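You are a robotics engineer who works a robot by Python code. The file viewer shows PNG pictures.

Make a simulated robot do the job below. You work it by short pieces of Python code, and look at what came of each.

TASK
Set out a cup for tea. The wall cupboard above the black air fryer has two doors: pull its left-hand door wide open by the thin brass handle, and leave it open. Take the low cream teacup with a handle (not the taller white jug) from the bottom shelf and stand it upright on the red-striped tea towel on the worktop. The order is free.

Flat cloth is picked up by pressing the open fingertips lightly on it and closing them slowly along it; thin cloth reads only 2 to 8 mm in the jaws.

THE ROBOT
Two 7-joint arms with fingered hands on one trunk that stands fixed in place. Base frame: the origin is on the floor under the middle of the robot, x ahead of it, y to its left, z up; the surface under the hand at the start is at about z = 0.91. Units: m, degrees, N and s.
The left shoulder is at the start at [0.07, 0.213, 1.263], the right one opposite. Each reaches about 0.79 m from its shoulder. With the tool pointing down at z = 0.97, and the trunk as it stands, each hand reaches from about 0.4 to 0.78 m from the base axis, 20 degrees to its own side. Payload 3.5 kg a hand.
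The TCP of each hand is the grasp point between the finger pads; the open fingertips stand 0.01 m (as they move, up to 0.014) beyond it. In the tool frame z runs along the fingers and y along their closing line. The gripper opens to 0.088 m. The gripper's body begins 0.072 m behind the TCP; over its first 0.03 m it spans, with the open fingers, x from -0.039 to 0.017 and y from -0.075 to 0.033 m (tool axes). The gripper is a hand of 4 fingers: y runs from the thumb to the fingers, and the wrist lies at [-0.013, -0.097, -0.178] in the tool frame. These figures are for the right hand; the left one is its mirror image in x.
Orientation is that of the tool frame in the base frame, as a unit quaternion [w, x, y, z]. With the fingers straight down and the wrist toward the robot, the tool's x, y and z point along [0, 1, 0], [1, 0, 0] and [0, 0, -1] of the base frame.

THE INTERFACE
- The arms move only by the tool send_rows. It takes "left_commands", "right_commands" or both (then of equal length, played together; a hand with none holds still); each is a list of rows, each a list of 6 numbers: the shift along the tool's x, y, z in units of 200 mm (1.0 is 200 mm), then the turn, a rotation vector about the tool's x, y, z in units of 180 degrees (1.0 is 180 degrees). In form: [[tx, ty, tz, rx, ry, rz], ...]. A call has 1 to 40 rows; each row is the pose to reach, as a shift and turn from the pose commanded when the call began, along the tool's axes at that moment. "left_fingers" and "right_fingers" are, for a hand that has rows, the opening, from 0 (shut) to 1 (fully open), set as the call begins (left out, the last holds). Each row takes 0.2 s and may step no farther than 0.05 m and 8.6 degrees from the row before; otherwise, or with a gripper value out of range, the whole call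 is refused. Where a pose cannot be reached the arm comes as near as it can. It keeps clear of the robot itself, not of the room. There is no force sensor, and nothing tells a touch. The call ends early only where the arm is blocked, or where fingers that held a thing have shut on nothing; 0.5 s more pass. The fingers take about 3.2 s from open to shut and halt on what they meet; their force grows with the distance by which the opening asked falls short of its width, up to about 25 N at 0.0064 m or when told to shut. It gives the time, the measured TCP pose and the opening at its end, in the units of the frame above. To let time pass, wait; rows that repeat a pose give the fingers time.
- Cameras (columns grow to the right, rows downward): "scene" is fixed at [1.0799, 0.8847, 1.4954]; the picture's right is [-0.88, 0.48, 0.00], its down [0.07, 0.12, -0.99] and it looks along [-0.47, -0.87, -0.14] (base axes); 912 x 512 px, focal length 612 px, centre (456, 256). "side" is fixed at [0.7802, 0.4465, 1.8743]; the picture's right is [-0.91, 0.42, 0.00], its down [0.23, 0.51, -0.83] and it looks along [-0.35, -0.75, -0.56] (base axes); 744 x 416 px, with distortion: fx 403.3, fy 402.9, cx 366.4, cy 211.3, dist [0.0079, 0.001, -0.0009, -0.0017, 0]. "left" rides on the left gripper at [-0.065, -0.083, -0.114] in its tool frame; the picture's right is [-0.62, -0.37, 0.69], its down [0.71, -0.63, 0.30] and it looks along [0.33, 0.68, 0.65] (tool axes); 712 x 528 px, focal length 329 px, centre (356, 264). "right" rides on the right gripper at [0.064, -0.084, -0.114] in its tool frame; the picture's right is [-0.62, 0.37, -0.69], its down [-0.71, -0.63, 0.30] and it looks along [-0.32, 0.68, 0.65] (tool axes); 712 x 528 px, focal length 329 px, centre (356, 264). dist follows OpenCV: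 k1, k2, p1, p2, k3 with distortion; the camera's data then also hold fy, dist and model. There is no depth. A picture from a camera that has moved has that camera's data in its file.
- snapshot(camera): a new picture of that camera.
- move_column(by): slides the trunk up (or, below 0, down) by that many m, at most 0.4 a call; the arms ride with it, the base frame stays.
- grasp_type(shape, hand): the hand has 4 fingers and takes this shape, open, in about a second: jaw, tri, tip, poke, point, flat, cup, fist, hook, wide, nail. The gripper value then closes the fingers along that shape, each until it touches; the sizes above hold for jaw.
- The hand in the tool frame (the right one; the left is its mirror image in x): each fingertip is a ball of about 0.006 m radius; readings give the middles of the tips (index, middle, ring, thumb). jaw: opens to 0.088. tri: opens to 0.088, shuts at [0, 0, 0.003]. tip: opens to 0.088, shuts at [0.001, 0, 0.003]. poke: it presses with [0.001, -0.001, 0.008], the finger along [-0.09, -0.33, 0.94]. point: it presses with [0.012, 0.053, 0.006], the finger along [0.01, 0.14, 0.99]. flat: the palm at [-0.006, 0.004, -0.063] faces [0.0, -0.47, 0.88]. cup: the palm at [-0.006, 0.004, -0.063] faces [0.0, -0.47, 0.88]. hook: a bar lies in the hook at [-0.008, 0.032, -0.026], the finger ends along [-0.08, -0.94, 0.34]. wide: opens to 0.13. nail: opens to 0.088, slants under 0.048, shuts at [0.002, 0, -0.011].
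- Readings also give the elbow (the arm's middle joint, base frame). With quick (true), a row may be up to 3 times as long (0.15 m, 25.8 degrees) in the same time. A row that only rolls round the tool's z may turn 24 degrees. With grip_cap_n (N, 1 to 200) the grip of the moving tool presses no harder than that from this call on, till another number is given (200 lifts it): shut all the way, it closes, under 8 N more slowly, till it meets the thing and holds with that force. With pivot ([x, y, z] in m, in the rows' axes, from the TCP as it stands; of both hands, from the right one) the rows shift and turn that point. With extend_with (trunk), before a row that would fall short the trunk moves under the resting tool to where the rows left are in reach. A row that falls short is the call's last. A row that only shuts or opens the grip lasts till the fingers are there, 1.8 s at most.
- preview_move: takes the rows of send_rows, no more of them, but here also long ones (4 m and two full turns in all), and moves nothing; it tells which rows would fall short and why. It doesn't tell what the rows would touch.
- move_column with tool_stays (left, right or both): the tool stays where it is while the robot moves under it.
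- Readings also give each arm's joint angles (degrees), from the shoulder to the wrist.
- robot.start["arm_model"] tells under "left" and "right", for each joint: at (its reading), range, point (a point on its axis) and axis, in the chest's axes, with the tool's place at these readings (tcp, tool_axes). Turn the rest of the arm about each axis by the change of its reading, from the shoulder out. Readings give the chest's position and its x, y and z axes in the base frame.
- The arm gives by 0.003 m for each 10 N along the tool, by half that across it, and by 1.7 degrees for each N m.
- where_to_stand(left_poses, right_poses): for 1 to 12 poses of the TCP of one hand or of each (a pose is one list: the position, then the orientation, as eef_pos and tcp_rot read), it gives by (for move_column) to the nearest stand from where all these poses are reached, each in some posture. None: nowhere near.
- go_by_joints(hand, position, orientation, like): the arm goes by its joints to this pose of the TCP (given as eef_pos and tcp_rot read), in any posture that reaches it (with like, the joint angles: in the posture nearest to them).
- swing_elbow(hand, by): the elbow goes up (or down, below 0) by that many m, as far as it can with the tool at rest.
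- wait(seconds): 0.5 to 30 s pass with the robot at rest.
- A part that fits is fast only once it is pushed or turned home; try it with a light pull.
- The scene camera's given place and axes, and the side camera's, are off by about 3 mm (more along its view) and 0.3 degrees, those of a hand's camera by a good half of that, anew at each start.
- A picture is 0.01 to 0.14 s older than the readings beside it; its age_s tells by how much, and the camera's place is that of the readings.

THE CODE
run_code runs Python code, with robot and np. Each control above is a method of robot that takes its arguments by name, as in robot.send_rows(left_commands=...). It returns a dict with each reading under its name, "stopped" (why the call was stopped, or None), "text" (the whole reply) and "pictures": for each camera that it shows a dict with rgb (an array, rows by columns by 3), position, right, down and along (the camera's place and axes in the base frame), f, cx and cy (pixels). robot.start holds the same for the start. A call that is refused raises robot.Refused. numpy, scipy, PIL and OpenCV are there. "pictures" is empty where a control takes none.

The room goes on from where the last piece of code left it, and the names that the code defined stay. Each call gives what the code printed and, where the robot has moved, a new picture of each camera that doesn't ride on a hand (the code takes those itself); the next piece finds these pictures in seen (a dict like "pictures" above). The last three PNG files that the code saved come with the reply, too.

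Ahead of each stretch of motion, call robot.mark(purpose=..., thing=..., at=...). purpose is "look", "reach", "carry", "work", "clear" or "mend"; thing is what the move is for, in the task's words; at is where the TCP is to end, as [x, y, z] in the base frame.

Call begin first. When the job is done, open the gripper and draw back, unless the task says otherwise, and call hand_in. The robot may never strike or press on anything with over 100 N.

Request:
begin()

```text
The code runs in /workdir/runs/start0.
clock: 0.0
left_eef_pos: [0.4068, -0.0018, 1.5497]
left_tcp_rot: [0.001, 0.707, 0.707, 0.0]
left_grip_width: 0.0875
left_shape: jaw
left_fingertips: [[-0.0043, 0.0481, 0.0019], [0.0088, 0.0488, 0.0025], [0.0227, 0.0495, 0.0003], [0.0002, -0.0498, 0.0006]]
left_joint angles: [169.9, -11.6, 16.2, 37.5, -44.3, -96.1, 63.6]
left_elbow: [0.1465, 0.1469, 1.5398]
right_eef_pos: [0.3855, -0.4113, 1.5878]
right_tcp_rot: [-0.001, 0.708, 0.707, -0.001]
right_grip_width: 0.0878
right_shape: jaw
right_fingertips: [[0.0053, 0.0487, 0.0026], [-0.0092, 0.05, 0.0022], [-0.0226, 0.0496, 0.0], [-0.0004, -0.0497, 0.0007]]
right_joint angles: [169.9, 16.1, -17.8, 26.3, 9.8, -104.7, -33.2]
right_elbow: [0.1446, -0.3018, 1.5369]
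trunk travel left (down, up): [-0.826, 0.014]
chest position: [0.0024, -0.0017, 1.2621]
chest axes: [[1.0, 0.0, -0.002], [0.0, 1.0, 0.0013], [0.002, -0.0013, 1.0]]
at 0 s; pictures: scene, side
```

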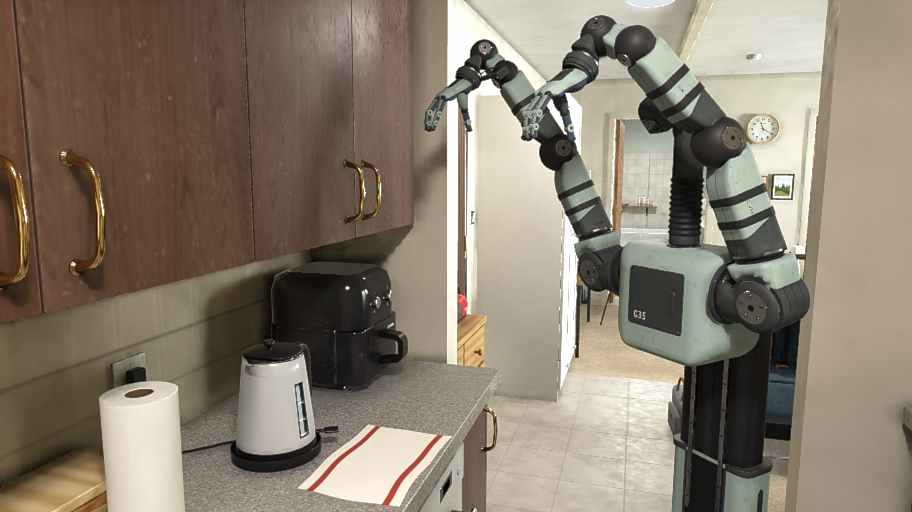

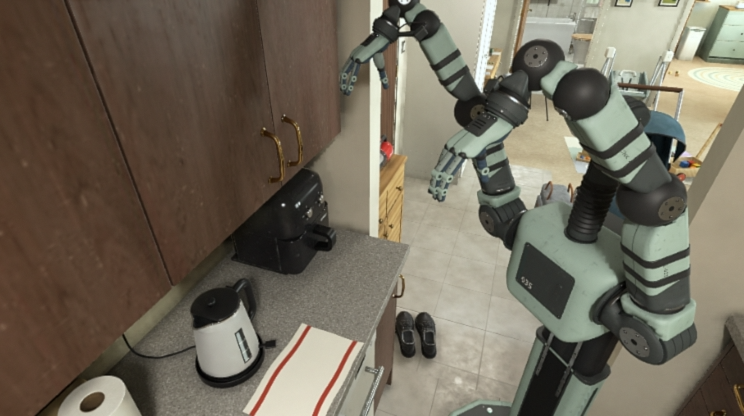

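```python
from PIL import Image
import json
print({k:v for k,v in robot.start.items() if k not in('pictures','text')})
P={}
for c in ['scene','side','left','right']:
    r=robot.snapshot(camera=c)
    p=r['pictures'][c]
    P[c]=p
    print(c,{k:v for k,v in p.items() if k!='rgb'})
    Image.fromarray(p['rgb']).save(f'{c}0.png')
Image.fromarray(P['scene']['rgb']).resize((1824,1024),Image.LANCZOS).save('a.png')
Image.fromarray(P['left']['rgb']).save('b.png')
Image.fromarray(P['right']['rgb']).save('c.png')
```

```text
{'stopped': None, 'clock': 0.0, 'left_eef_pos': [0.4068, -0.0018, 1.5497], 'left_tcp_rot': [0.001, 0.707, 0.707, 0.0], 'left_grip_width': 0.0875, 'left_shape': 'jaw', 'left_fingertips': [[-0.0043, 0.0481, 0.0019], [0.0088, 0.0488, 0.0025], [0.0227, 0.0495, 0.0003], [0.0002, -0.0498, 0.0006]], 'left_joint angles': [169.9, -11.6, 16.2, 37.5, -44.3, -96.1, 63.6], 'left_elbow': [0.1465, 0.1469, 1.5398], 'right_eef_pos': [0.3855, -0.4113, 1.5878], 'right_tcp_rot': [-0.001, 0.708, 0.707, -0.001], 'right_grip_width': 0.0878, 'right_shape': 'jaw', 'right_fingertips': [[0.0053, 0.0487, 0.0026], [-0.0092, 0.05, 0.0022], [-0.0226, 0.0496, 0.0], [-0.0004, -0.0497, 0.0007]], 'right_joint angles': [169.9, 16.1, -17.8, 26.3, 9.8, -104.7, -33.2], 'right_elbow': [0.1446, -0.3018, 1.5369], 'trunk travel left (down, up)': [-0.826, 0.014], 'chest position': [0.0024, -0.0017, 1.2621], 'chest axes': [[1.0, 0.0, -0.002], [0.0, 1.0, 0.0013], [0.002, -0.0013, 1.0]], 'arm_model': {'left': {'at': [169.89, -11.55, 16.19, 37.45, -44.33, -96.1, 63.57], 'range': [[-66.0, 170.0], [-23.0, 147.0], [-147.0, 147.0], [2.0, 144.0], [-84.0, 84.0], [-115.0, 115.0], [-172.0, 172.0]], 'point': [[0.0675, 0.1471, 0.0001], [0.0675, 0.2146, 0.0], [0.0826, 0.197, 0.0854], [0.1448, 0.148, 0.2784], [0.2823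, 0.0789, 0.4404], [0.3032, 0.0146, 0.466], [0.3365, 0.0145, 0.4222]], 'axis': [[0.0, -1.0, 0.0013], [-0.9848, 0.0002, 0.1736], [-0.1701, 0.199, -0.9651], [0.308, 0.9411, 0.1397], [-0.6396, 0.0961, 0.7626], [-0.7124, -0.4466, -0.5413], [-0.6053, 0.001, 0.796]], 'slides': [False, False, False, False, False, False, False], 'tcp': [0.4009, 0.0017, 0.2886], 'tool_axes': [[-0.0008, 1.0, -0.0018], [1.0, 0.0008, 0.0044], [0.0044, -0.0018, -1.0]]}, 'right': {'at': [169.87, 16.15, -17.82, 26.28, 9.82, -104.71, -33.24], 'range': [[-66.0, 170.0], [-23.0, 147.0], [-147.0, 147.0], [2.0, 144.0], [-84.0, 84.0], [-115.0, 115.0], [-172.0, 172.0]], 'point': [[0.0675, -0.1437, 0.0005], [0.0675, -0.2112, 0.0006], [0.0823, -0.2357, 0.0843], [0.1435, -0.3014, 0.2726], [0.2454, -0.3812, 0.4548], [0.2809, -0.4195, 0.5048], [0.3141, -0.4196, 0.461]], 'axis': [[0.0, -1.0, 0.0013], [0.9848, -0.0002, -0.174], [0.1671, -0.2769, 0.9463], [0.3475, 0.9147, 0.2063], [0.7533, -0.1414, -0.6423], [-0.4377, -0.8367, -0.3292], [0.604, -0.0024, -0.797]], 'slides': [False, False, False, False, False, False, False], 'tcp': [0.3783, -0.4074, 0.3272], 'tool_axes': [[0.0009, 1.0, -0.0023], [1.0, -0.0009, 0.0027], [0.0027, -0.0023, -1.0]]}}}
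scene {'position': array([1.0799, 0.8847, 1.4954]), 'right': array([-0.878 ,  0.4786,  0.    ]), 'down': array([ 0.0676,  0.1241, -0.99  ]), 'along': array([-0.4738, -0.8692, -0.1413]), 'f': 612.5, 'cx': 456.0, 'cy': 256.0, 'age_s': 0.024}
side {'position': array([0.7802, 0.4465, 1.8743]), 'right': array([-0.9083,  0.4183,  0.    ]), 'down': array([ 0.2331,  0.5061, -0.8304]), 'along': array([-0.3474, -0.7542, -0.5572]), 'f': 403.3, 'cx': 366.4, 'cy': 211.3, 'fy': 402.9, 'dist': array([ 0.0079,  0.001 , -0.0009, -0.0017,  0.    ]), 'model': 'radial', 'age_s': 0.039}
left {'position': array([ 0.3227, -0.0667,  1.664 ]), 'right': array([-0.3668, -0.6185, -0.6949]), 'down': array([-0.63  ,  0.7147, -0.3037]), 'along': array([ 0.6845,  0.3264, -0.6519]), 'f': 328.7, 'cx': 356.0, 'cy': 264.0, 'age_s': 0.036}
right {'position': array([ 0.3026, -0.3458,  1.7034]), 'right': array([ 0.3693, -0.6209,  0.6915]), 'down': array([-0.6314, -0.7136, -0.3036]), 'along': array([ 0.6819, -0.3244, -0.6556]), 'f': 328.7, 'cx': 356.0, 'cy': 264.0, 'age_s': 0.037}
at 0 s; pictures: a.png, b.png, c.png
```

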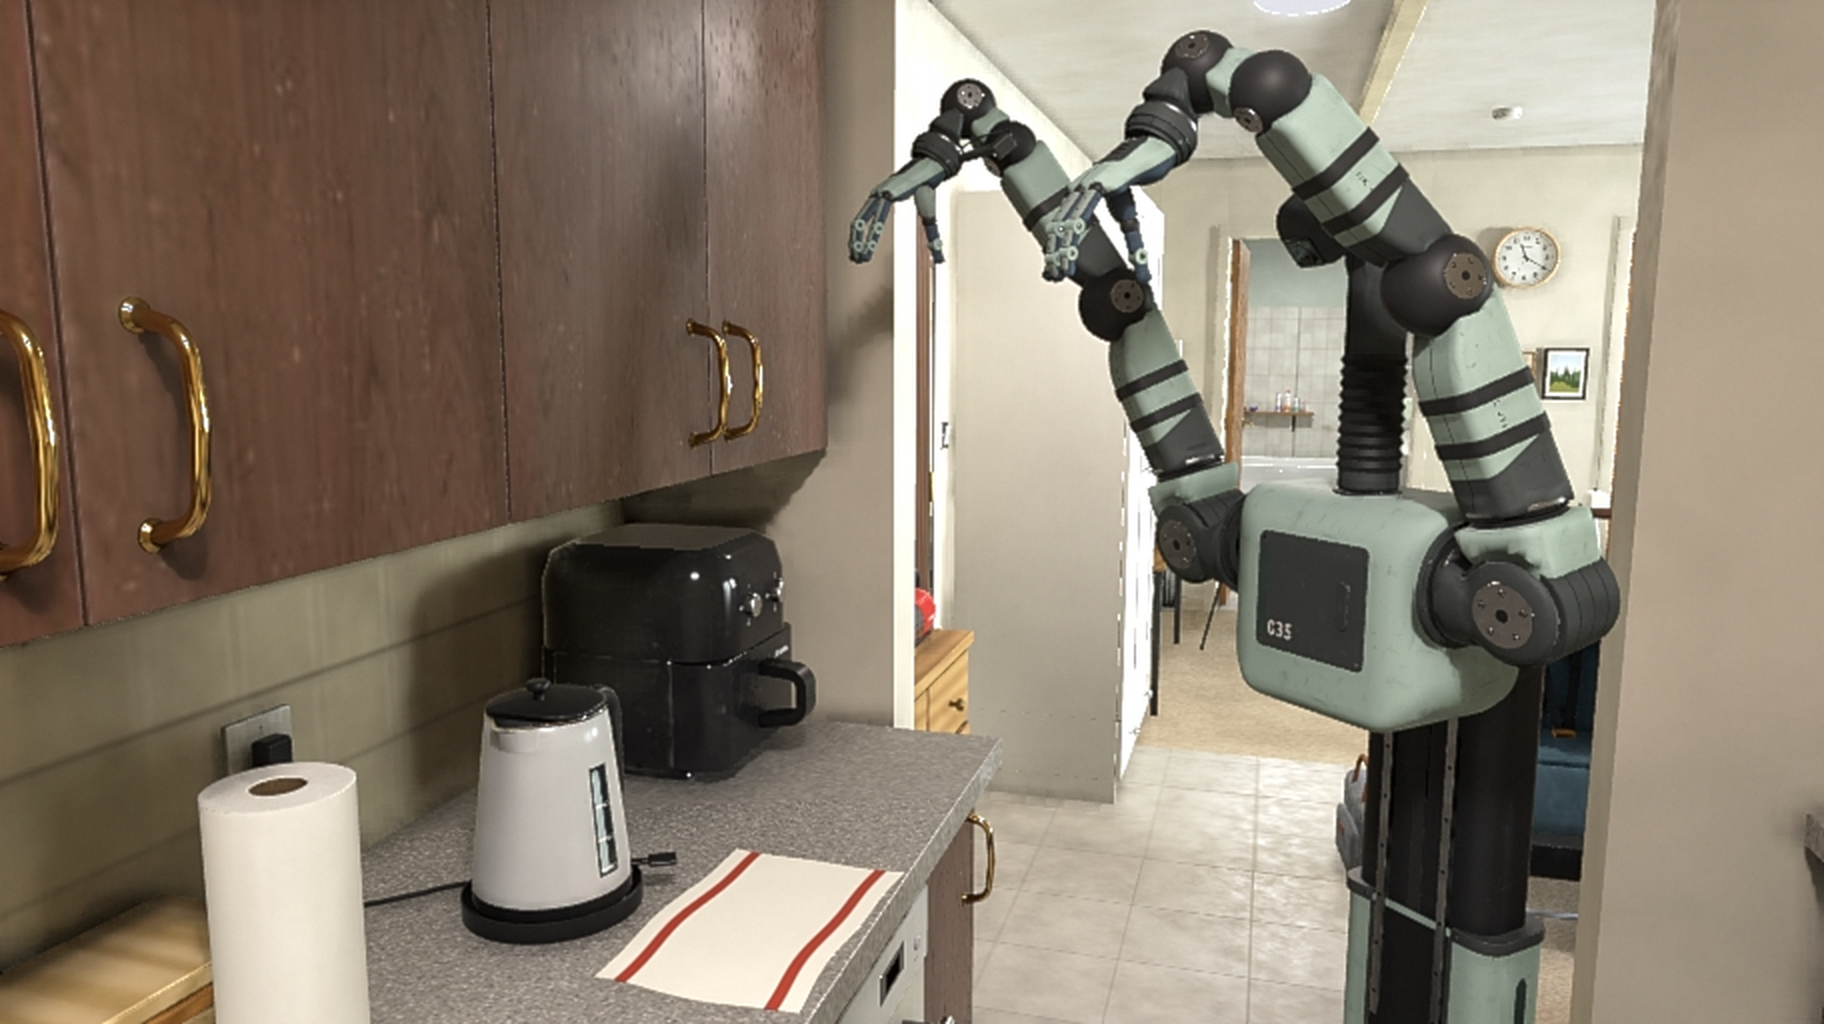

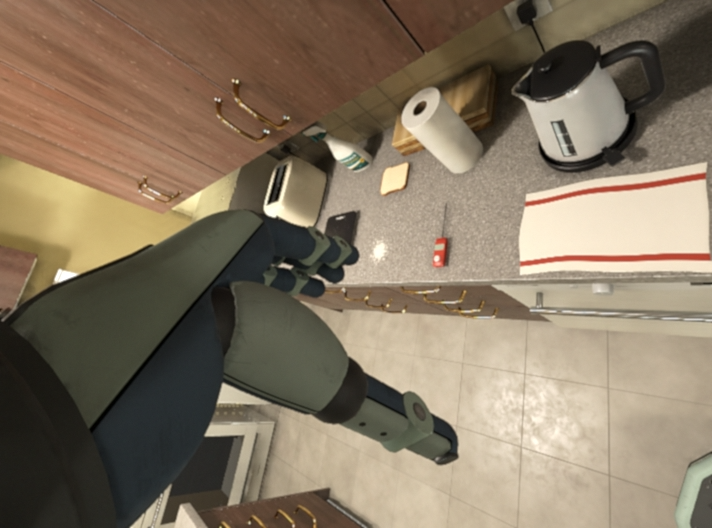

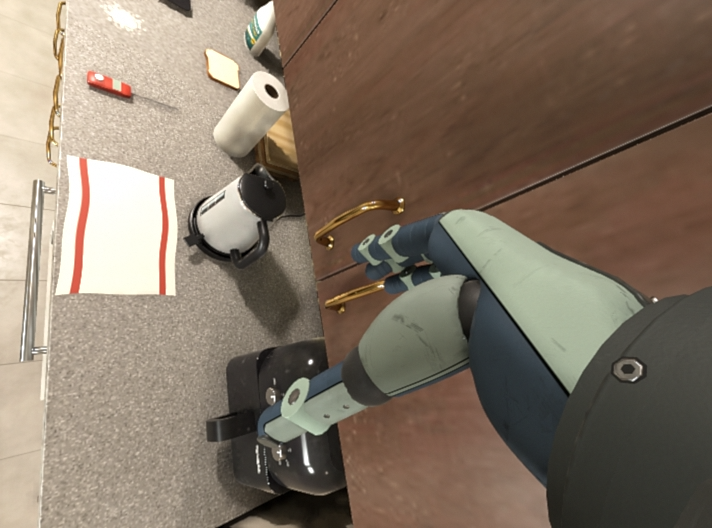

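```python
import cv2
from scipy.spatial.transform import Rotation as Rot
from PIL import ImageDraw
def ray(p,u,v):
    if 'dist' in p:
        K=np.array([[p['f'],0,p['cx']],[0,p['fy'],p['cy']],[0,0,1]])
        x,y=cv2.undistortPoints(np.array([[[u,v]]],float),K,np.array(p['dist']))[0,0]
    else:
        x=(u-p['cx'])/p['f'];y=(v-p['cy'])/p['f']
    d=x*np.array(p['right'])+y*np.array(p['down'])+np.array(p['along'])
    return np.array(p['position']),d/np.linalg.norm(d)
def proj(p,X):
    d=np.array(X,float)-np.array(p['position'])
    c=np.array([d@p['right'],d@p['down'],d@p['along']])
    if 'dist' in p:
        K=np.array([[p['f'],0,p['cx']],[0,p['fy'],p['cy']],[0,0,1]])
        return cv2.projectPoints(c[None],np.zeros(3),np.zeros(3),K,np.array(p['dist']))[0][0,0]
    return np.array([p['cx']+p['f']*c[0]/c[2],p['cy']+p['f']*c[1]/c[2]])
def tri(obs):
    A=np.zeros((3,3));b=np.zeros(3)
    for p,u,v in obs:
        o,d=ray(p,u,v);M=np.eye(3)-np.outer(d,d);A+=M;b+=M@o
    X=np.linalg.solve(A,b)
    return X.round(4),[np.round(proj(p,X)-[u,v],1).tolist() for p,u,v in obs]
def onplane(p,u,v,ax,val):
    o,d=ray(p,u,v);return (o+d*(val-o[ax])/d[ax]).round(4)
def crop(p,x0,y0,x1,y1,s,name,step=10,pts=None):
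    im=Image.fromarray(p['rgb'][y0:y1,x0:x1]).resize(((x1-x0)*s,(y1-y0)*s),Image.BICUBIC)
    d=ImageDraw.Draw(im)
    for x in range((x0//step+1)*step,x1,step):
        X=(x-x0+.5)*s;d.line([X,0,X,8],fill='cyan');d.text((X+1,8),str(x),fill='cyan')
    for y in range((y0//step+1)*step,y1,step):
        Y=(y-y0+.5)*s;d.line([0,Y,8,Y],fill='cyan');d.text((9,Y-4),str(y),fill='cyan')
    if pts is not None:
        for X in pts:
            u,v=proj(p,X);u=(u-x0+.5)*s;v=(v-y0+.5)*s
            d.ellipse([u-2,v-2,u+2,v+2],outline='lime')
    im.save(name)
crop(P['scene'],320,140,420,250,9,'a.png')
crop(P['side'],240,95,340,205,9,'b.png')
crop(P['right'],295,180,435,330,7,'c.png')
```

```text
at 0 s; pictures: a.png, b.png, c.png
```

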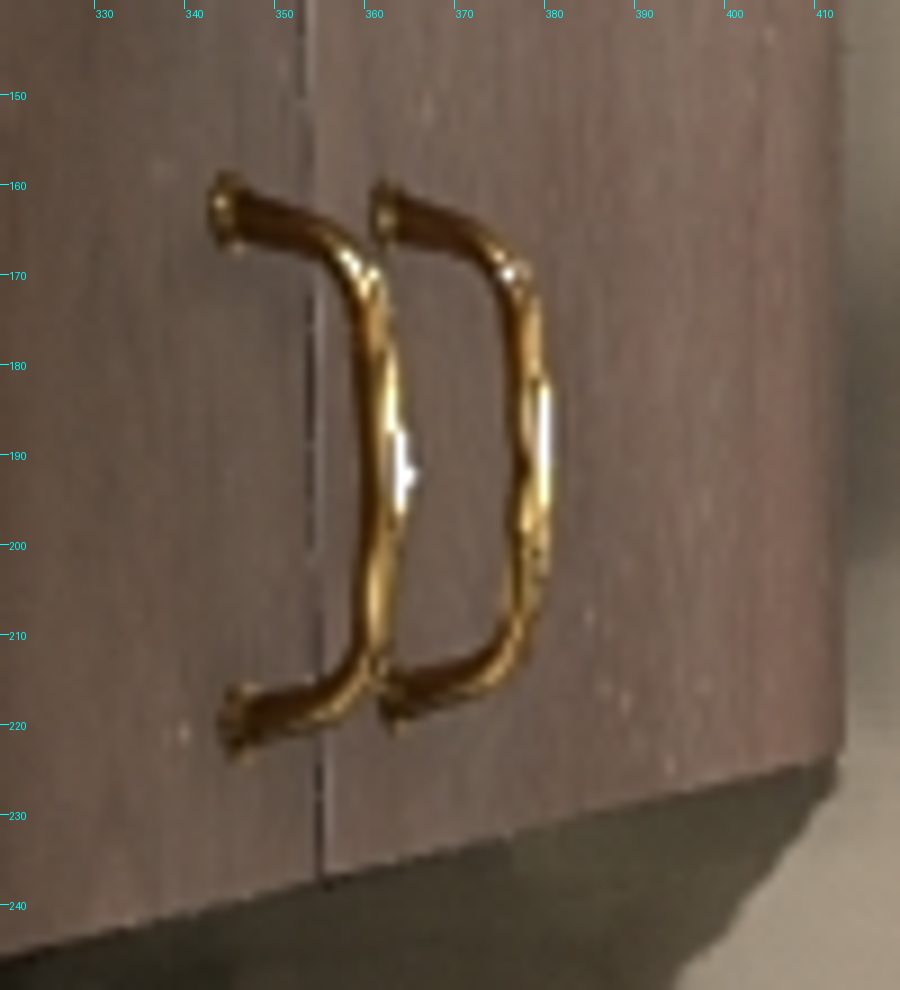

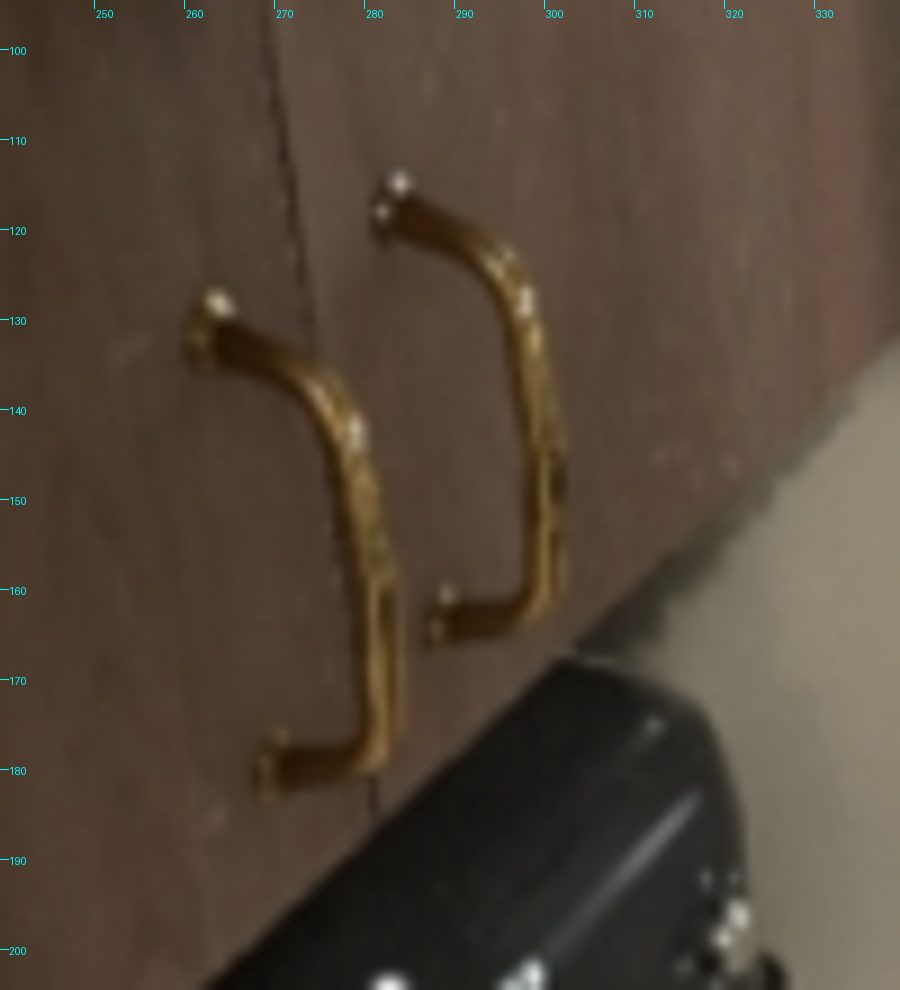

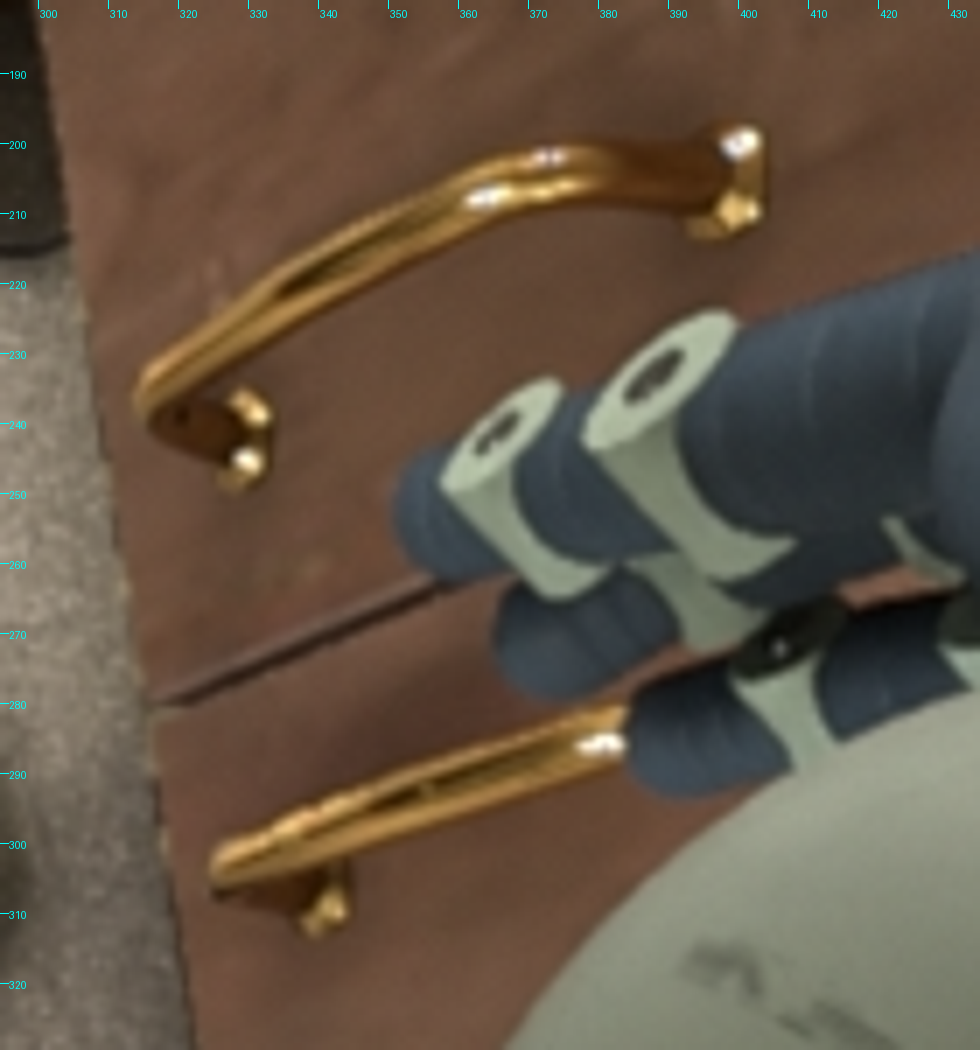

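```python
S,D,L,R=P['scene'],P['side'],P['left'],P['right']
print('Ltop',tri([(S,344.5,163),(D,262.5,131),(R,398,205.5)]))
print('Lbot',tri([(S,345.7,219.7),(D,269.5,179.5),(R,328.5,242)]))
print('Rbot',tri([(S,363,217),(D,288.5,163.5),(R,339.5,307.5)]))
print('Rtop',tri([(S,362.3,163.2),(D,282.7,117.5)]))
print('gap bottom',tri([(S,355.2,237.5),(D,281.3,187.5),(R,316.5,280)]))
print('hinge bottom',tri([(S,254.5,261.5),(D,172,286)]))
print('right bottom',tri([(S,413,224),(D,340,131)]))
for nm,o in [('towel far-back',[(S,367.5,424.5),(D,302,323),(R,176,295.5),(L,707,162.5)]),
 ('towel far-front',[(S,452,436),(D,364,343),(R,55.5,294.5)]),
 ('towel near-back',[(S,298,487.5),(D,243,411),(R,174.5,179.5),(L,526,194)]),
 ('towel near-front',[(S,400,506),(R,67,155),(L,520,274.5)])]:
    print(nm,tri(o))
crop(S,220,200,330,290,9,'a.png')
crop(D,140,230,250,320,9,'b.png')
crop(R,250,0,400,110,7,'c.png')
```

```text
Ltop (array([ 0.6315, -0.4546,  1.5061]), [[1.3, 0.7], [-0.6, 0.5], [2.5, -0.8]])
Lbot (array([ 0.6322, -0.4533,  1.3786]), [[1.5, 0.8], [-0.3, 0.4], [2.4, -0.8]])
Rbot (array([ 0.5654, -0.5215,  1.3775]), [[1.6, 0.8], [-0.5, 0.3], [2.4, -0.8]])
Rtop (array([ 0.5666, -0.5207,  1.5075]), [[0.8, 0.3], [-0.8, -0.2]])
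gap bottom (array([ 0.6008, -0.4852,  1.3335]), [[0.9, 0.6], [-0.8, -0.5], [-0.1, -0.3]])
hinge bottom (array([ 0.8818, -0.2089,  1.3345]), [[0.9, 0.4], [-1.0, -0.2]])
right bottom (array([ 0.3179, -0.7778,  1.3312]), [[0.6, 0.1], [-0.5, -0.1]])
towel far-back (array([ 0.6122, -0.3879,  0.9106]), [[2.4, 0.6], [-0.4, -0.2], [-0.0, 1.7], [-4.6, -1.5]])
towel far-front (array([ 0.4741, -0.2398,  0.9134]), [[1.1, -0.1], [-0.8, 0.1], [0.1, 0.1]])
towel near-back (array([ 0.8265, -0.1815,  0.913 ]), [[1.9, 0.2], [-0.9, 0.0], [-0.5, 1.3], [-1.7, -0.7]])
towel near-front (array([ 0.6863, -0.036 ,  0.9118]), [[1.5, 0.3], [-0.0, 1.2], [-1.5, -1.2]])
at 0 s; pictures: a.png, b.png, c.png
```

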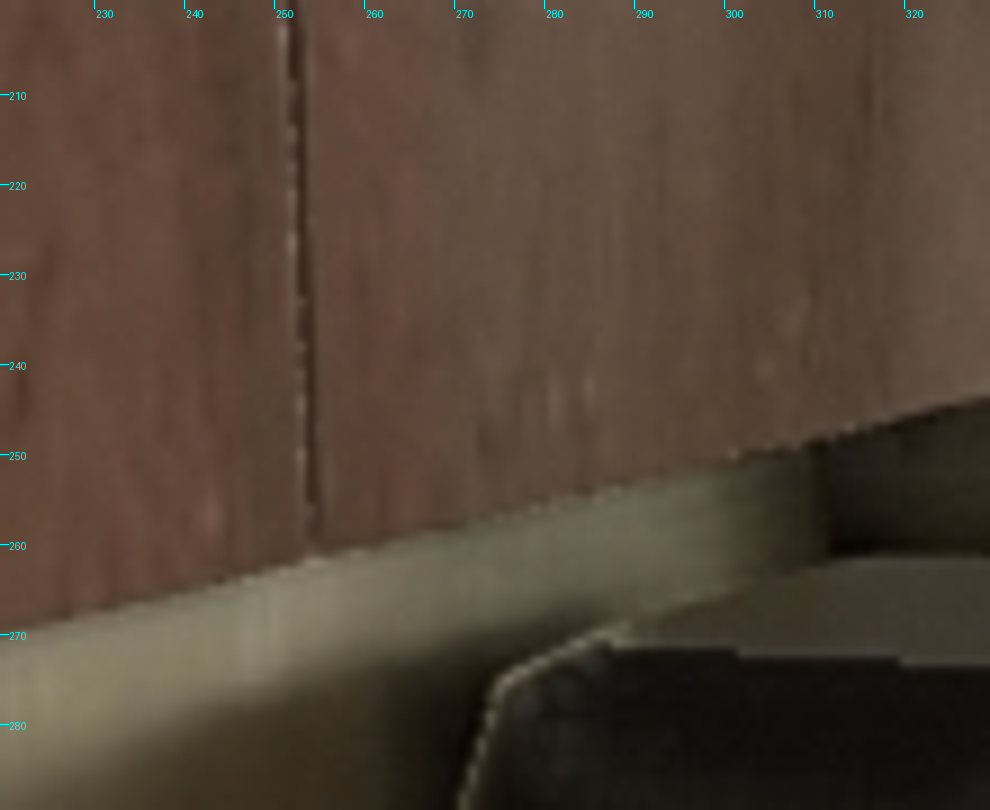

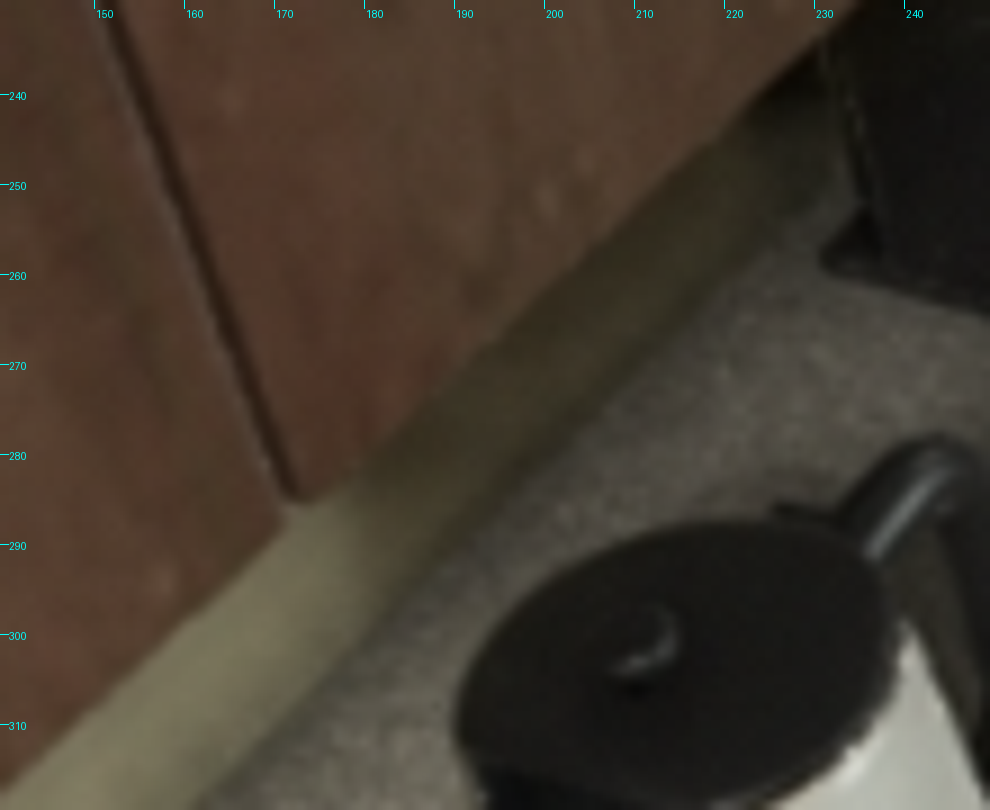

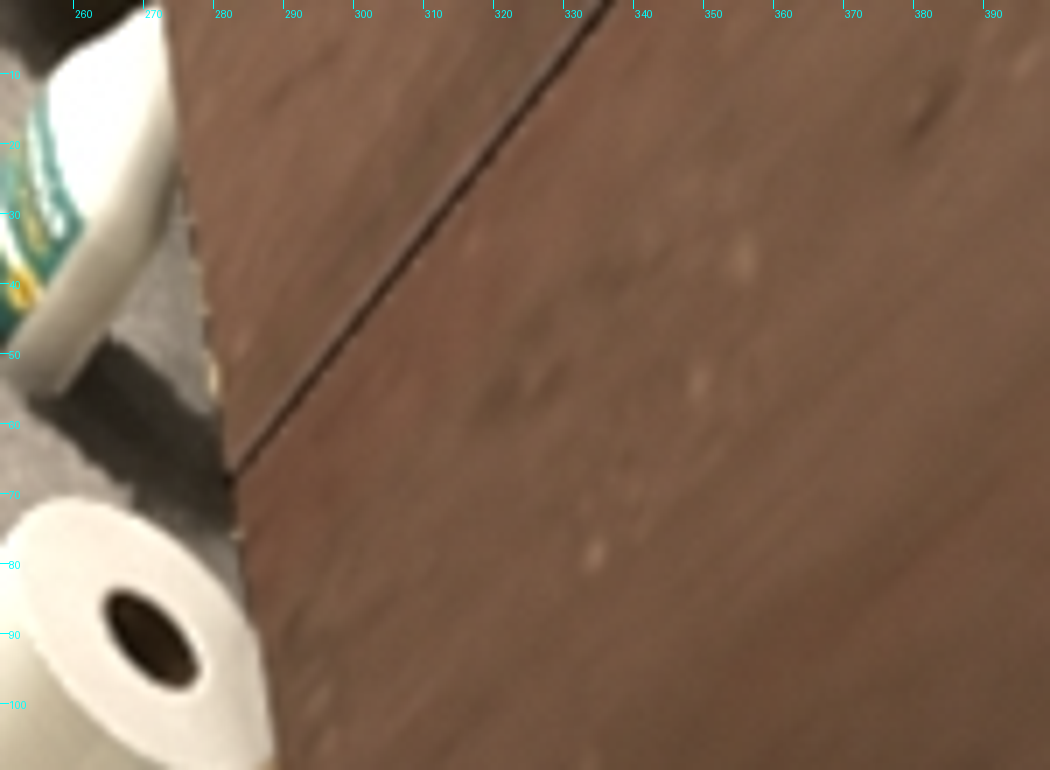

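```python
from scipy.optimize import least_squares
print('hinge bottom',tri([(S,254.3,261.3),(D,172.5,285.5),(R,282.5,68)]))
print('bar mid',tri([(S,362,191),(D,281.3,158),(R,340,217.5)]))
AM=robot.start['arm_model']
CH=np.array(robot.start['chest position']);CA=np.array(robot.start['chest axes']).T
def fk(h,q,ch=None):
    m=AM[h];ch=CH if ch is None else ch
    Rm=np.eye(3);t=np.zeros(3);pts=[]
    for i in range(7):
        p=np.array(m['point'][i]);a=np.array(m['axis'][i]);a=a/np.linalg.norm(a)
        pts.append(Rm@p+t)
        Ri=Rot.from_rotvec(a*np.radians(q[i]-m['at'][i])).as_matrix()
        t=t+Rm@(p-Ri@p);Rm=Rm@Ri
    tcp=Rm@np.array(m['tcp'])+t;T=Rm@np.array(m['tool_axes']).T
    return CA@tcp+ch,CA@T,np.array(pts)@CA.T+ch
for h in ['left','right']:
    t,T,pts=fk(h,robot.start[h+'_joint angles']);print(h,t.round(4),robot.start[h+'_eef_pos']);print(T.round(3));print(pts.round(3))
    print(np.linalg.norm(np.diff(pts,axis=0),axis=1).round(3), ((pts-t)@T).round(3)[4:])
def ik(h,pos,T,q0,ch=None,w=0.002):
    rg=np.array(AM[h]['range']);q0=np.clip(np.array(q0,float),rg[:,0]+.5,rg[:,1]-.5)
    def f(q):
        t,M,_=fk(h,q,ch)
        return np.r_[(t-pos)*100,Rot.from_matrix(M@T.T).as_rotvec()*20,(q-q0)*w]
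    s=least_squares(f,q0,bounds=(rg[:,0],rg[:,1]),max_nfev=60)
    t,M,pts=fk(h,s.x,ch)
    return s.x,np.linalg.norm(t-pos),np.degrees(Rot.from_matrix(M@T.T).magnitude()),pts
crop(S,405,25,545,150,7,'a.png')
crop(S,500,10,660,160,6,'b.png')
crop(D,410,40,570,210,6,'c.png')
```

```text
hinge bottom (array([ 0.8805, -0.2061,  1.3345]), [[2.2, 0.7], [-0.6, 1.0], [2.1, -0.2]])
bar mid (array([ 0.6035, -0.4235,  1.4458]), [[1.1, -0.0], [-0.8, 0.3], [0.5, 0.1]])
left [ 4.0380e-01 -7.0000e-04  1.5495e+00] [0.4068, -0.0018, 1.5497]
[[-0.001  1.     0.002]
 [ 1.     0.001 -0.   ]
 [-0.     0.002 -1.   ]]
[[0.07  0.145 1.262]
 [0.07  0.213 1.262]
 [0.085 0.195 1.348]
 [0.148 0.146 1.54 ]
 [0.286 0.076 1.702]
 [0.307 0.012 1.727]
 [0.34  0.012 1.683]]
[0.068 0.088 0.209 0.223 0.072 0.055] [[ 0.077 -0.118 -0.152]
 [ 0.013 -0.097 -0.178]
 [ 0.013 -0.064 -0.134]]
right [ 0.3813 -0.4091  1.5883] [0.3855, -0.4113, 1.5878]
[[ 0.001  1.     0.001]
 [ 1.    -0.001 -0.002]
 [-0.002  0.001 -1.   ]]
[[ 0.07  -0.145  1.262]
 [ 0.07  -0.213  1.262]
 [ 0.085 -0.237  1.346]
 [ 0.146 -0.303  1.534]
 [ 0.249 -0.383  1.716]
 [ 0.284 -0.421  1.766]
 [ 0.317 -0.421  1.722]]
[0.068 0.088 0.209 0.223 0.072 0.055] [[ 0.026 -0.133 -0.128]
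 [-0.013 -0.097 -0.178]
 [-0.013 -0.064 -0.134]]
at 0 s; pictures: a.png, b.png, c.png
```

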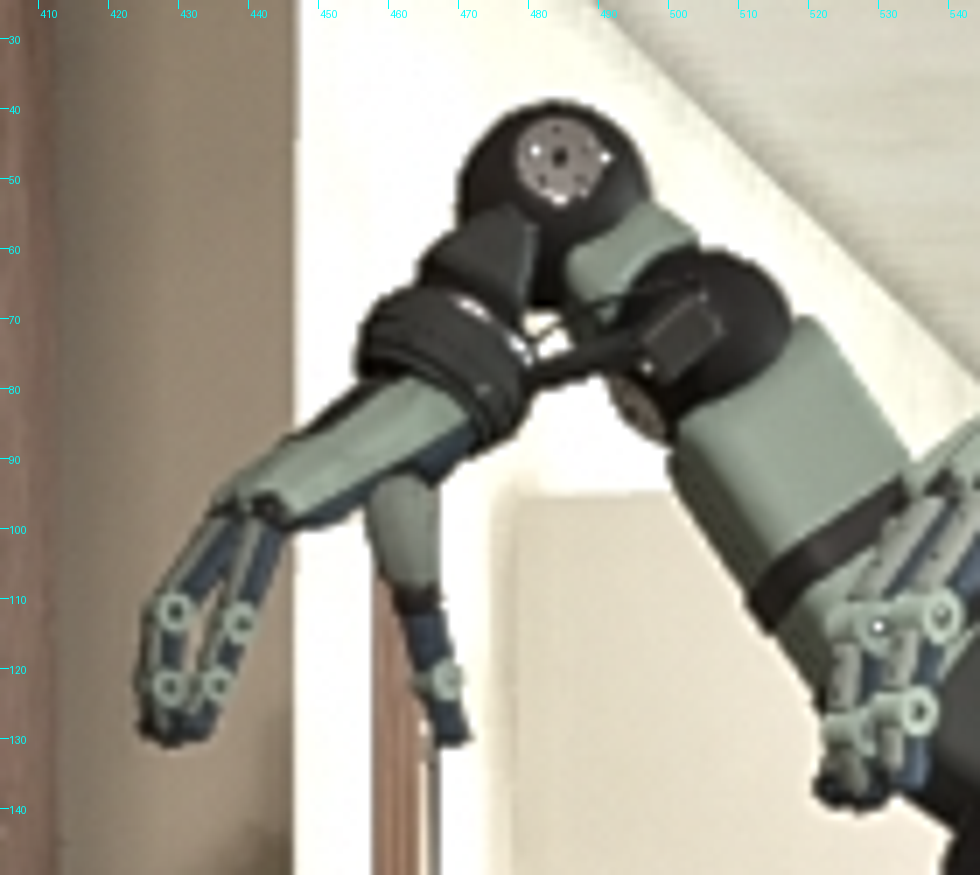

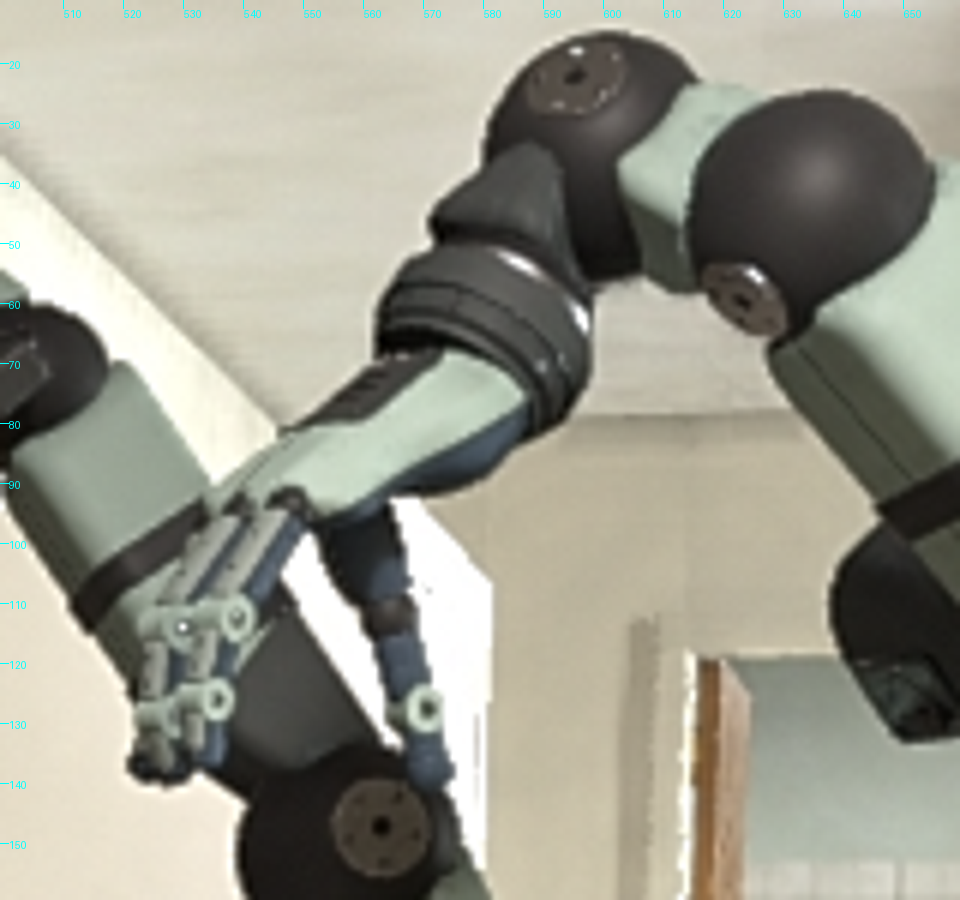

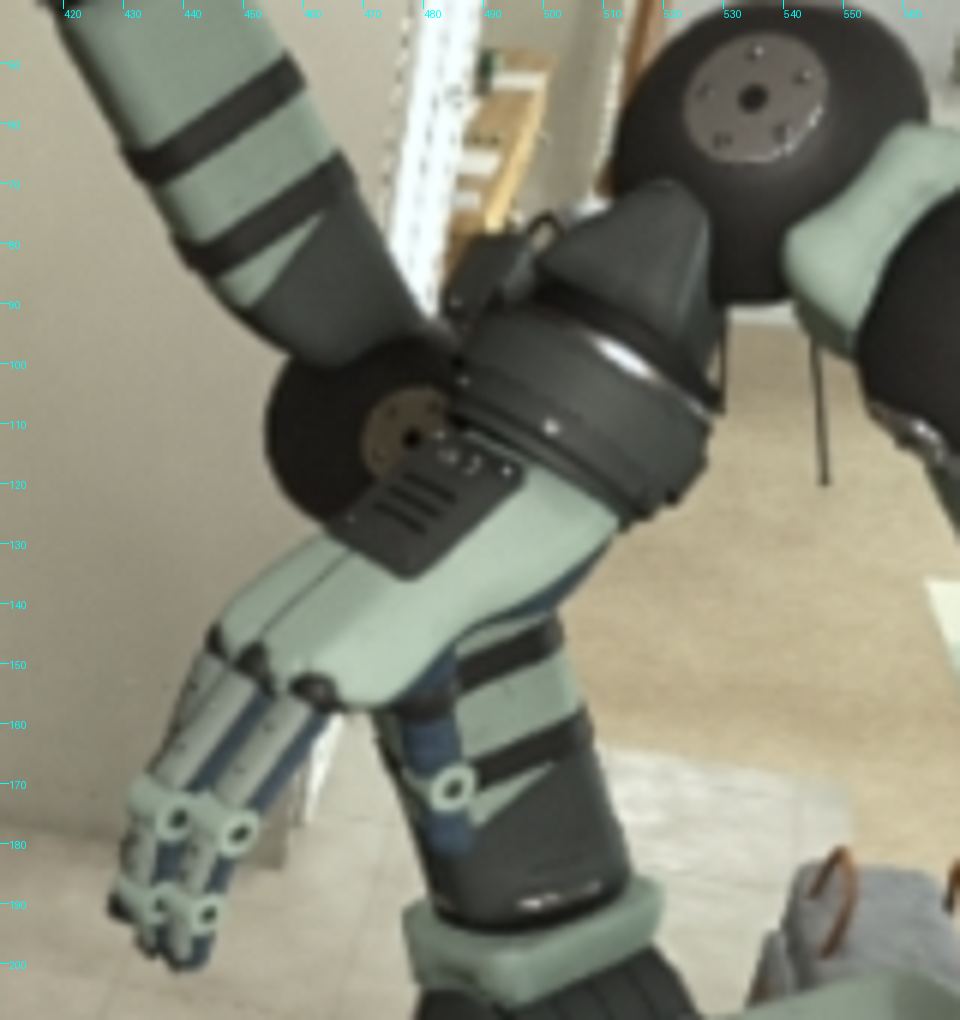

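```python
def q2R(q): return Rot.from_quat([q[1],q[2],q[3],q[0]]).as_matrix()
def R2q(M): x=Rot.from_matrix(M).as_quat(); return [x[3],x[0],x[1],x[2]]
t0=np.array(robot.start['right_eef_pos']);T0=q2R(robot.start['right_tcp_rot'])
for nm,u,v,xt in [('thumb tip',469,129,0),('thumb IP',468,121.5,.007),('thumb MCP',463.5,110.5,0.005),('thumb base',461,94,0.005),('idx MCP',437,97,0.015),('idx PIP',429,112,0.015),('idx DIP',429,122.5,.012),('idx tip',427,128.5,0.005)]:
    print(nm,((onplane(S,u,v,1,t0[1]+xt)-t0)@T0).round(3))
for f in robot.start['right_fingertips']: print(proj(S,t0+T0@f).round(1),proj(D,t0+T0@f).round(1),proj(R,t0+T0@f).round(1))
def az(a): a=np.radians(a); return np.array([np.cos(a),np.sin(a),0])
Z=np.array([0,0,1.])
H0=np.array([0.8805,-0.2061,0])
def barpos(th,z=1.443): return H0+0.351*az(225-th)+0.041*az(135-th)+Z*z
def Tool(phi,xup,pitch=0):
    z=az(phi)*np.cos(np.radians(pitch))+Z*np.sin(np.radians(pitch))
    y=az(phi-90) if xup else az(phi+90)
    return np.c_[np.cross(y,z),y,z]
rng=np.random.default_rng(0)
def ikall(h,pos,T,n=10,ch=None):
    rg=np.array(AM[h]['range']);out=[]
    for i in range(n):
        q0=rng.uniform(rg[:,0]*.7,rg[:,1]*.7)
        q,e,a,pts=ik(h,pos,T,q0,ch)
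        out.append((e+a*0.003,q,pts))
    out.sort(key=lambda o:o[0]);return out
for th,phis in [(0,[-60,-45,-30]),(45,[-80,-60,-45]),(70,[-80,-65,-50]),(90,[-80,-70,-60,-50]),(100,[-80,-70,-60])]:
    for phi in phis:
        T=Tool(phi,False);pos=barpos(th)-T@[-0.008,0.032,-0.026]
        o=ikall('right',pos,T,6)[0]
        pos2=barpos(th)-T@[-0.008,0.0,-0.005]
        o2=ikall('right',pos2,T,6)[0]
        print(th,phi,'alpha',phi+45+th,'hook',round(o[0],3),o[1].round(0),'jaw',round(o2[0],3))
```

```text
thumb tip [-0.    -0.047 -0.001]
thumb IP [ 0.007 -0.041 -0.018]
thumb MCP [ 0.005 -0.03  -0.043]
thumb base [ 0.005 -0.023 -0.081]
idx MCP [ 0.015  0.045 -0.07 ]
idx PIP [ 0.015  0.066 -0.035]
idx DIP [ 0.012  0.065 -0.012]
idx tip [0.005 0.066 0.001]
[434.  129.4] [347.8  92.6] [363.4 256.7]
[430.7 129.5] [344.9  90.7] [379.8 273. ]
[428.3 128.9] [342.9  88.1] [395.9 288.3]
[469.7 129.8] [385.1  85.6] [281.6 431.7]
0 -60 alpha -15 hook 0.0 [ 133.   66.   82.   98.   51.   44. -151.] jaw 0.0
0 -45 alpha 0 hook 0.0 [ -65.  107.  -76.   95.   43.   27. -168.] jaw 0.0
0 -30 alpha 15 hook 0.0 [ 130.   75.   84.   88.   33.    2. -172.] jaw 0.0
45 -80 alpha 10 hook 0.0 [170. -21.  31. 100.  73.  -4. -59.] jaw 0.0
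45 -60 alpha 30 hook 0.0 [170.   4.  44. 115.  73.  20. -66.] jaw 0.0
45 -45 alpha 45 hook 0.0 [ 82.  31. 132. 123. -40. 104. 104.] jaw 0.0
70 -80 alpha 35 hook 0.055 [154. -23.  47.  70.  84.   4. -76.] jaw 0.0
70 -65 alpha 50 hook 0.0 [154. -23.  48.  72.  82.   8. -75.] jaw 0.0
70 -50 alpha 65 hook 0.0 [166. -16.  41.  93.  59.  11. -68.] jaw 0.0
90 -80 alpha 55 hook 0.047 [108. -23. 104.  36.   2.  97. 165.] jaw 0.081
90 -70 alpha 65 hook 0.016 [108. -23. 107.  35.   3.  91. 164.] jaw 0.055
90 -60 alpha 75 hook 0.0 [102. -23. 110.  38. -34.  84. 128.] jaw 0.025
90 -50 alpha 85 hook 0.0 [ 107.  -10.  115.   55.   35.   81. -172.] jaw 0.0
100 -80 alpha 65 hook 0.103 [ 109.  -23.  103.   32.   23.   84. -172.] jaw 0.133
100 -70 alpha 75 hook 0.072 [ 110.  -23.  103.   30.   24.   77. -172.] jaw 0.106
100 -60 alpha 85 hook 0.039 [107. -23. 109.  30.   5.  72. 166.] jaw 0.072
at 0 s; pictures: none, as the robot has not moved
```

```python
def ikm(h,pos,T,q0,ch=None):
    rg=np.array(AM[h]['range']);q0=np.clip(np.array(q0,float),rg[:,0]+.5,rg[:,1]-.5)
    def f(q):
        t,M,_=fk(h,q,ch)
        mg=np.minimum(q-rg[:,0],rg[:,1]-q)
        return np.r_[(t-pos)*300,Rot.from_matrix(M@T.T).as_rotvec()*60,(q-q0)*0.0005,np.maximum(0,25-mg)*0.01]
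    s=least_squares(f,q0,bounds=(rg[:,0],rg[:,1]),max_nfev=80)
    t,M,pts=fk(h,s.x,ch);q=s.x
    return q,np.linalg.norm(t-pos)+0.003*np.degrees(Rot.from_matrix(M@T.T).magnitude()),np.minimum(q-rg[:,0],rg[:,1]-q).min(),pts
def best(h,pos,T,ch=None):
    out=[]
    for q0 in ([140,20,30,80,20,0,60],[140,20,30,80,20,0,-60],[90,20,100,80,0,50,-60],[90,20,100,80,0,50,100],[140,20,-30,80,-20,0,60],[90,20,-100,80,0,50,60],[90,20,-100,80,0,0,-60]):
        o=ikm(h,pos,T,q0,ch);out.append(o)
    out.sort(key=lambda o:(round(o[1],3),-o[2]));return out[0]
import time;tt=time.time()
for xup in (True,False):
  for th,als in [(0,[0,20]),(30,[20,40]),(40,[20,40,55]),(50,[30,45,60])]:
    for al in als:
        T=Tool(-45-th+al,xup);pos=barpos(th)-T@[-0.008,0,-0.008]
        q,e,m,pts=best('right',pos,T);print('R',xup,th,al,round(e,3),round(m),q.round(0),pts[3].round(2),pts[5].round(2))
print(time.time()-tt)
```

```text
R True 0 0 0.0 7 [128. -16. -28.  55.  68. -26. 110.] [ 0.31 -0.14  1.42] [ 0.55 -0.24  1.44]
R True 0 20 0.0 20 [150.  -3.  -1.  82.  63.   7. 111.] [ 0.24 -0.2   1.5 ] [ 0.49 -0.27  1.44]
R True 30 20 0.034 0 [ 126.  -23.  -62.   28.  -84. -115. -118.] [ 0.31 -0.12  1.41] [ 0.54 -0.07  1.46]
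R True 30 40 0.015 0 [157. -23.  14.  87.  84. -15. 117.] [ 0.2  -0.09  1.5 ] [ 0.44 -0.09  1.44]
R True 40 20 0.069 0 [ 115.  -23.  -80.   11.  -30. -115. -172.] [ 0.33 -0.12  1.38] [ 0.59 -0.03  1.46]
R True 40 40 0.067 0 [ 127.  -23.  -54.   18.  -84. -115. -122.] [ 0.3  -0.12  1.42] [ 0.52 -0.03  1.47]
R True 40 55 0.033 0 [162. -23.  24.  91.  84. -14. 117.] [ 0.18 -0.09  1.51] [ 0.41 -0.05  1.45]
R True 50 30 0.103 0 [ 107.  -23. -105.    2.   15. -115.  142.] [ 0.34 -0.12  1.35] [0.58 0.01 1.44]
R True 50 45 0.078 0 [117. -23. 108.   2.  33. 115.  10.] [ 0.3  -0.07  1.39] [0.55 0.03 1.47]
R True 50 60 0.085 0 [163. -23.  30.  87.  84. -15. 115.] [ 0.17 -0.08  1.51] [ 0.4  -0.02  1.46]
R False 0 0 0.0 18 [ 148.   66.   59.   98.   34.   27. -154.] [ 0.16 -0.47  1.37] [ 0.41 -0.37  1.45]
R False 0 20 0.0 16 [ 100.   -6. -103.   86.   59.   99.   74.] [ 0.36 -0.21  1.32] [ 0.41 -0.44  1.45]
R False 30 20 0.0 11 [ 87.  40. 124. 119. -45. 104. 105.] [ 0.31 -0.38  1.27] [ 0.35 -0.17  1.45]
R False 30 40 0.0 22 [ 145.   58.   79.  122.   60.   35. -125.] [ 0.18 -0.45  1.41] [ 0.34 -0.24  1.45]
R False 40 20 0.0 3 [167.  -2.  41. 107.  74.  16. -66.] [ 0.16 -0.19  1.54] [ 0.37 -0.08  1.45]
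R False 40 40 0.0 11 [ 87.  32. 124. 121. -50. 104. 100.] [ 0.33 -0.35  1.26] [ 0.34 -0.14  1.45]
R False 40 55 0.0 21 [ 146.   50.   79.  123.   60.   36. -117.] [ 0.19 -0.42  1.43] [ 0.33 -0.19  1.45]
R False 50 30 0.0 7 [163. -10.  45.  97.  77.  11. -66.] [ 0.17 -0.14  1.53] [ 0.37 -0.02  1.45]
R False 50 45 0.0 8 [ 90.  23. 123. 114. -18. 107. 130.] [ 0.35 -0.3   1.28] [ 0.35 -0.07  1.45]
R False 50 60 0.0 17 [153.  29.  69. 117.  67.  36. -95.] [ 0.2  -0.33  1.5 ] [ 0.34 -0.12  1.45]
4.973691463470459
at 0 s; pictures: none, as the robot has not moved
```

```python
for th,als in [(30,[0,20]),(40,[0,20]),(50,[0,20]),(70,[15,30]),(90,[20,35,50]),(100,[30,45,60])]:
    for al in als:
        T=Tool(-45-th+al,False);pos=barpos(th)-T@[0.008,0,-0.008]
        q,e,m,pts=best('left',pos,T);print('L',th,al,round(e,3),round(m),q.round(0),pts[3].round(2),pts[5].round(2))
```

```text
L 30 0 0.0 18 [121.  -5.  95.  75.  33.  35.  36.] [0.32 0.16 1.41] [ 0.39 -0.12  1.44]
L 30 20 0.0 4 [112. -19. 114.  64.  50.  65.  28.] [0.32 0.09 1.37] [ 0.35 -0.17  1.44]
L 40 0 0.0 33 [127.  10.  82.  88.  17.  22.  40.] [0.31 0.24 1.44] [ 0.42 -0.04  1.44]
L 40 20 0.0 24 [125.   1.  95.  86.  49.  43.  52.] [0.31 0.19 1.44] [ 0.37 -0.08  1.44]
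L 50 0 0.0 45 [124.  22.  79.  91.   7.   6.  31.] [0.31 0.3  1.42] [0.45 0.04 1.44]
L 50 20 0.0 41 [129.  18.  84.  98.  29.  31.  44.] [0.3  0.28 1.44] [0.4  0.   1.44]
L 70 15 0.0 51 [119.  35.  79.  83.   2. -18.  24.] [0.3  0.36 1.38] [0.51 0.16 1.44]
L 70 30 0.0 48 [122.  37.  81.  94.  12.   5.  26.] [0.29 0.37 1.39] [0.47 0.14 1.44]
L 90 20 0.011 9 [107.  11.  86.  11.  -0. -76.  17.] [0.35 0.24 1.35] [0.63 0.26 1.43]
L 90 35 0.0 48 [109.  29.  93.  50.  16. -42.   7.] [0.33 0.33 1.35] [0.6  0.26 1.44]
L 90 50 0.0 52 [118.  37.  78.  71.   7. -17.  20.] [0.3  0.37 1.38] [0.55 0.23 1.44]
L 100 30 0.06 9 [106.  13.  87.  11.  -0. -71.  17.] [0.35 0.25 1.34] [0.63 0.29 1.42]
L 100 45 0.015 9 [108.  13.  82.  11.  -0. -63.  18.] [0.35 0.25 1.35] [0.63 0.29 1.43]
L 100 60 0.0 45 [118.  27.  62.  47. -11. -32.  33.] [0.32 0.32 1.38] [0.6  0.27 1.44]
at 0 s; pictures: none, as the robot has not moved
```

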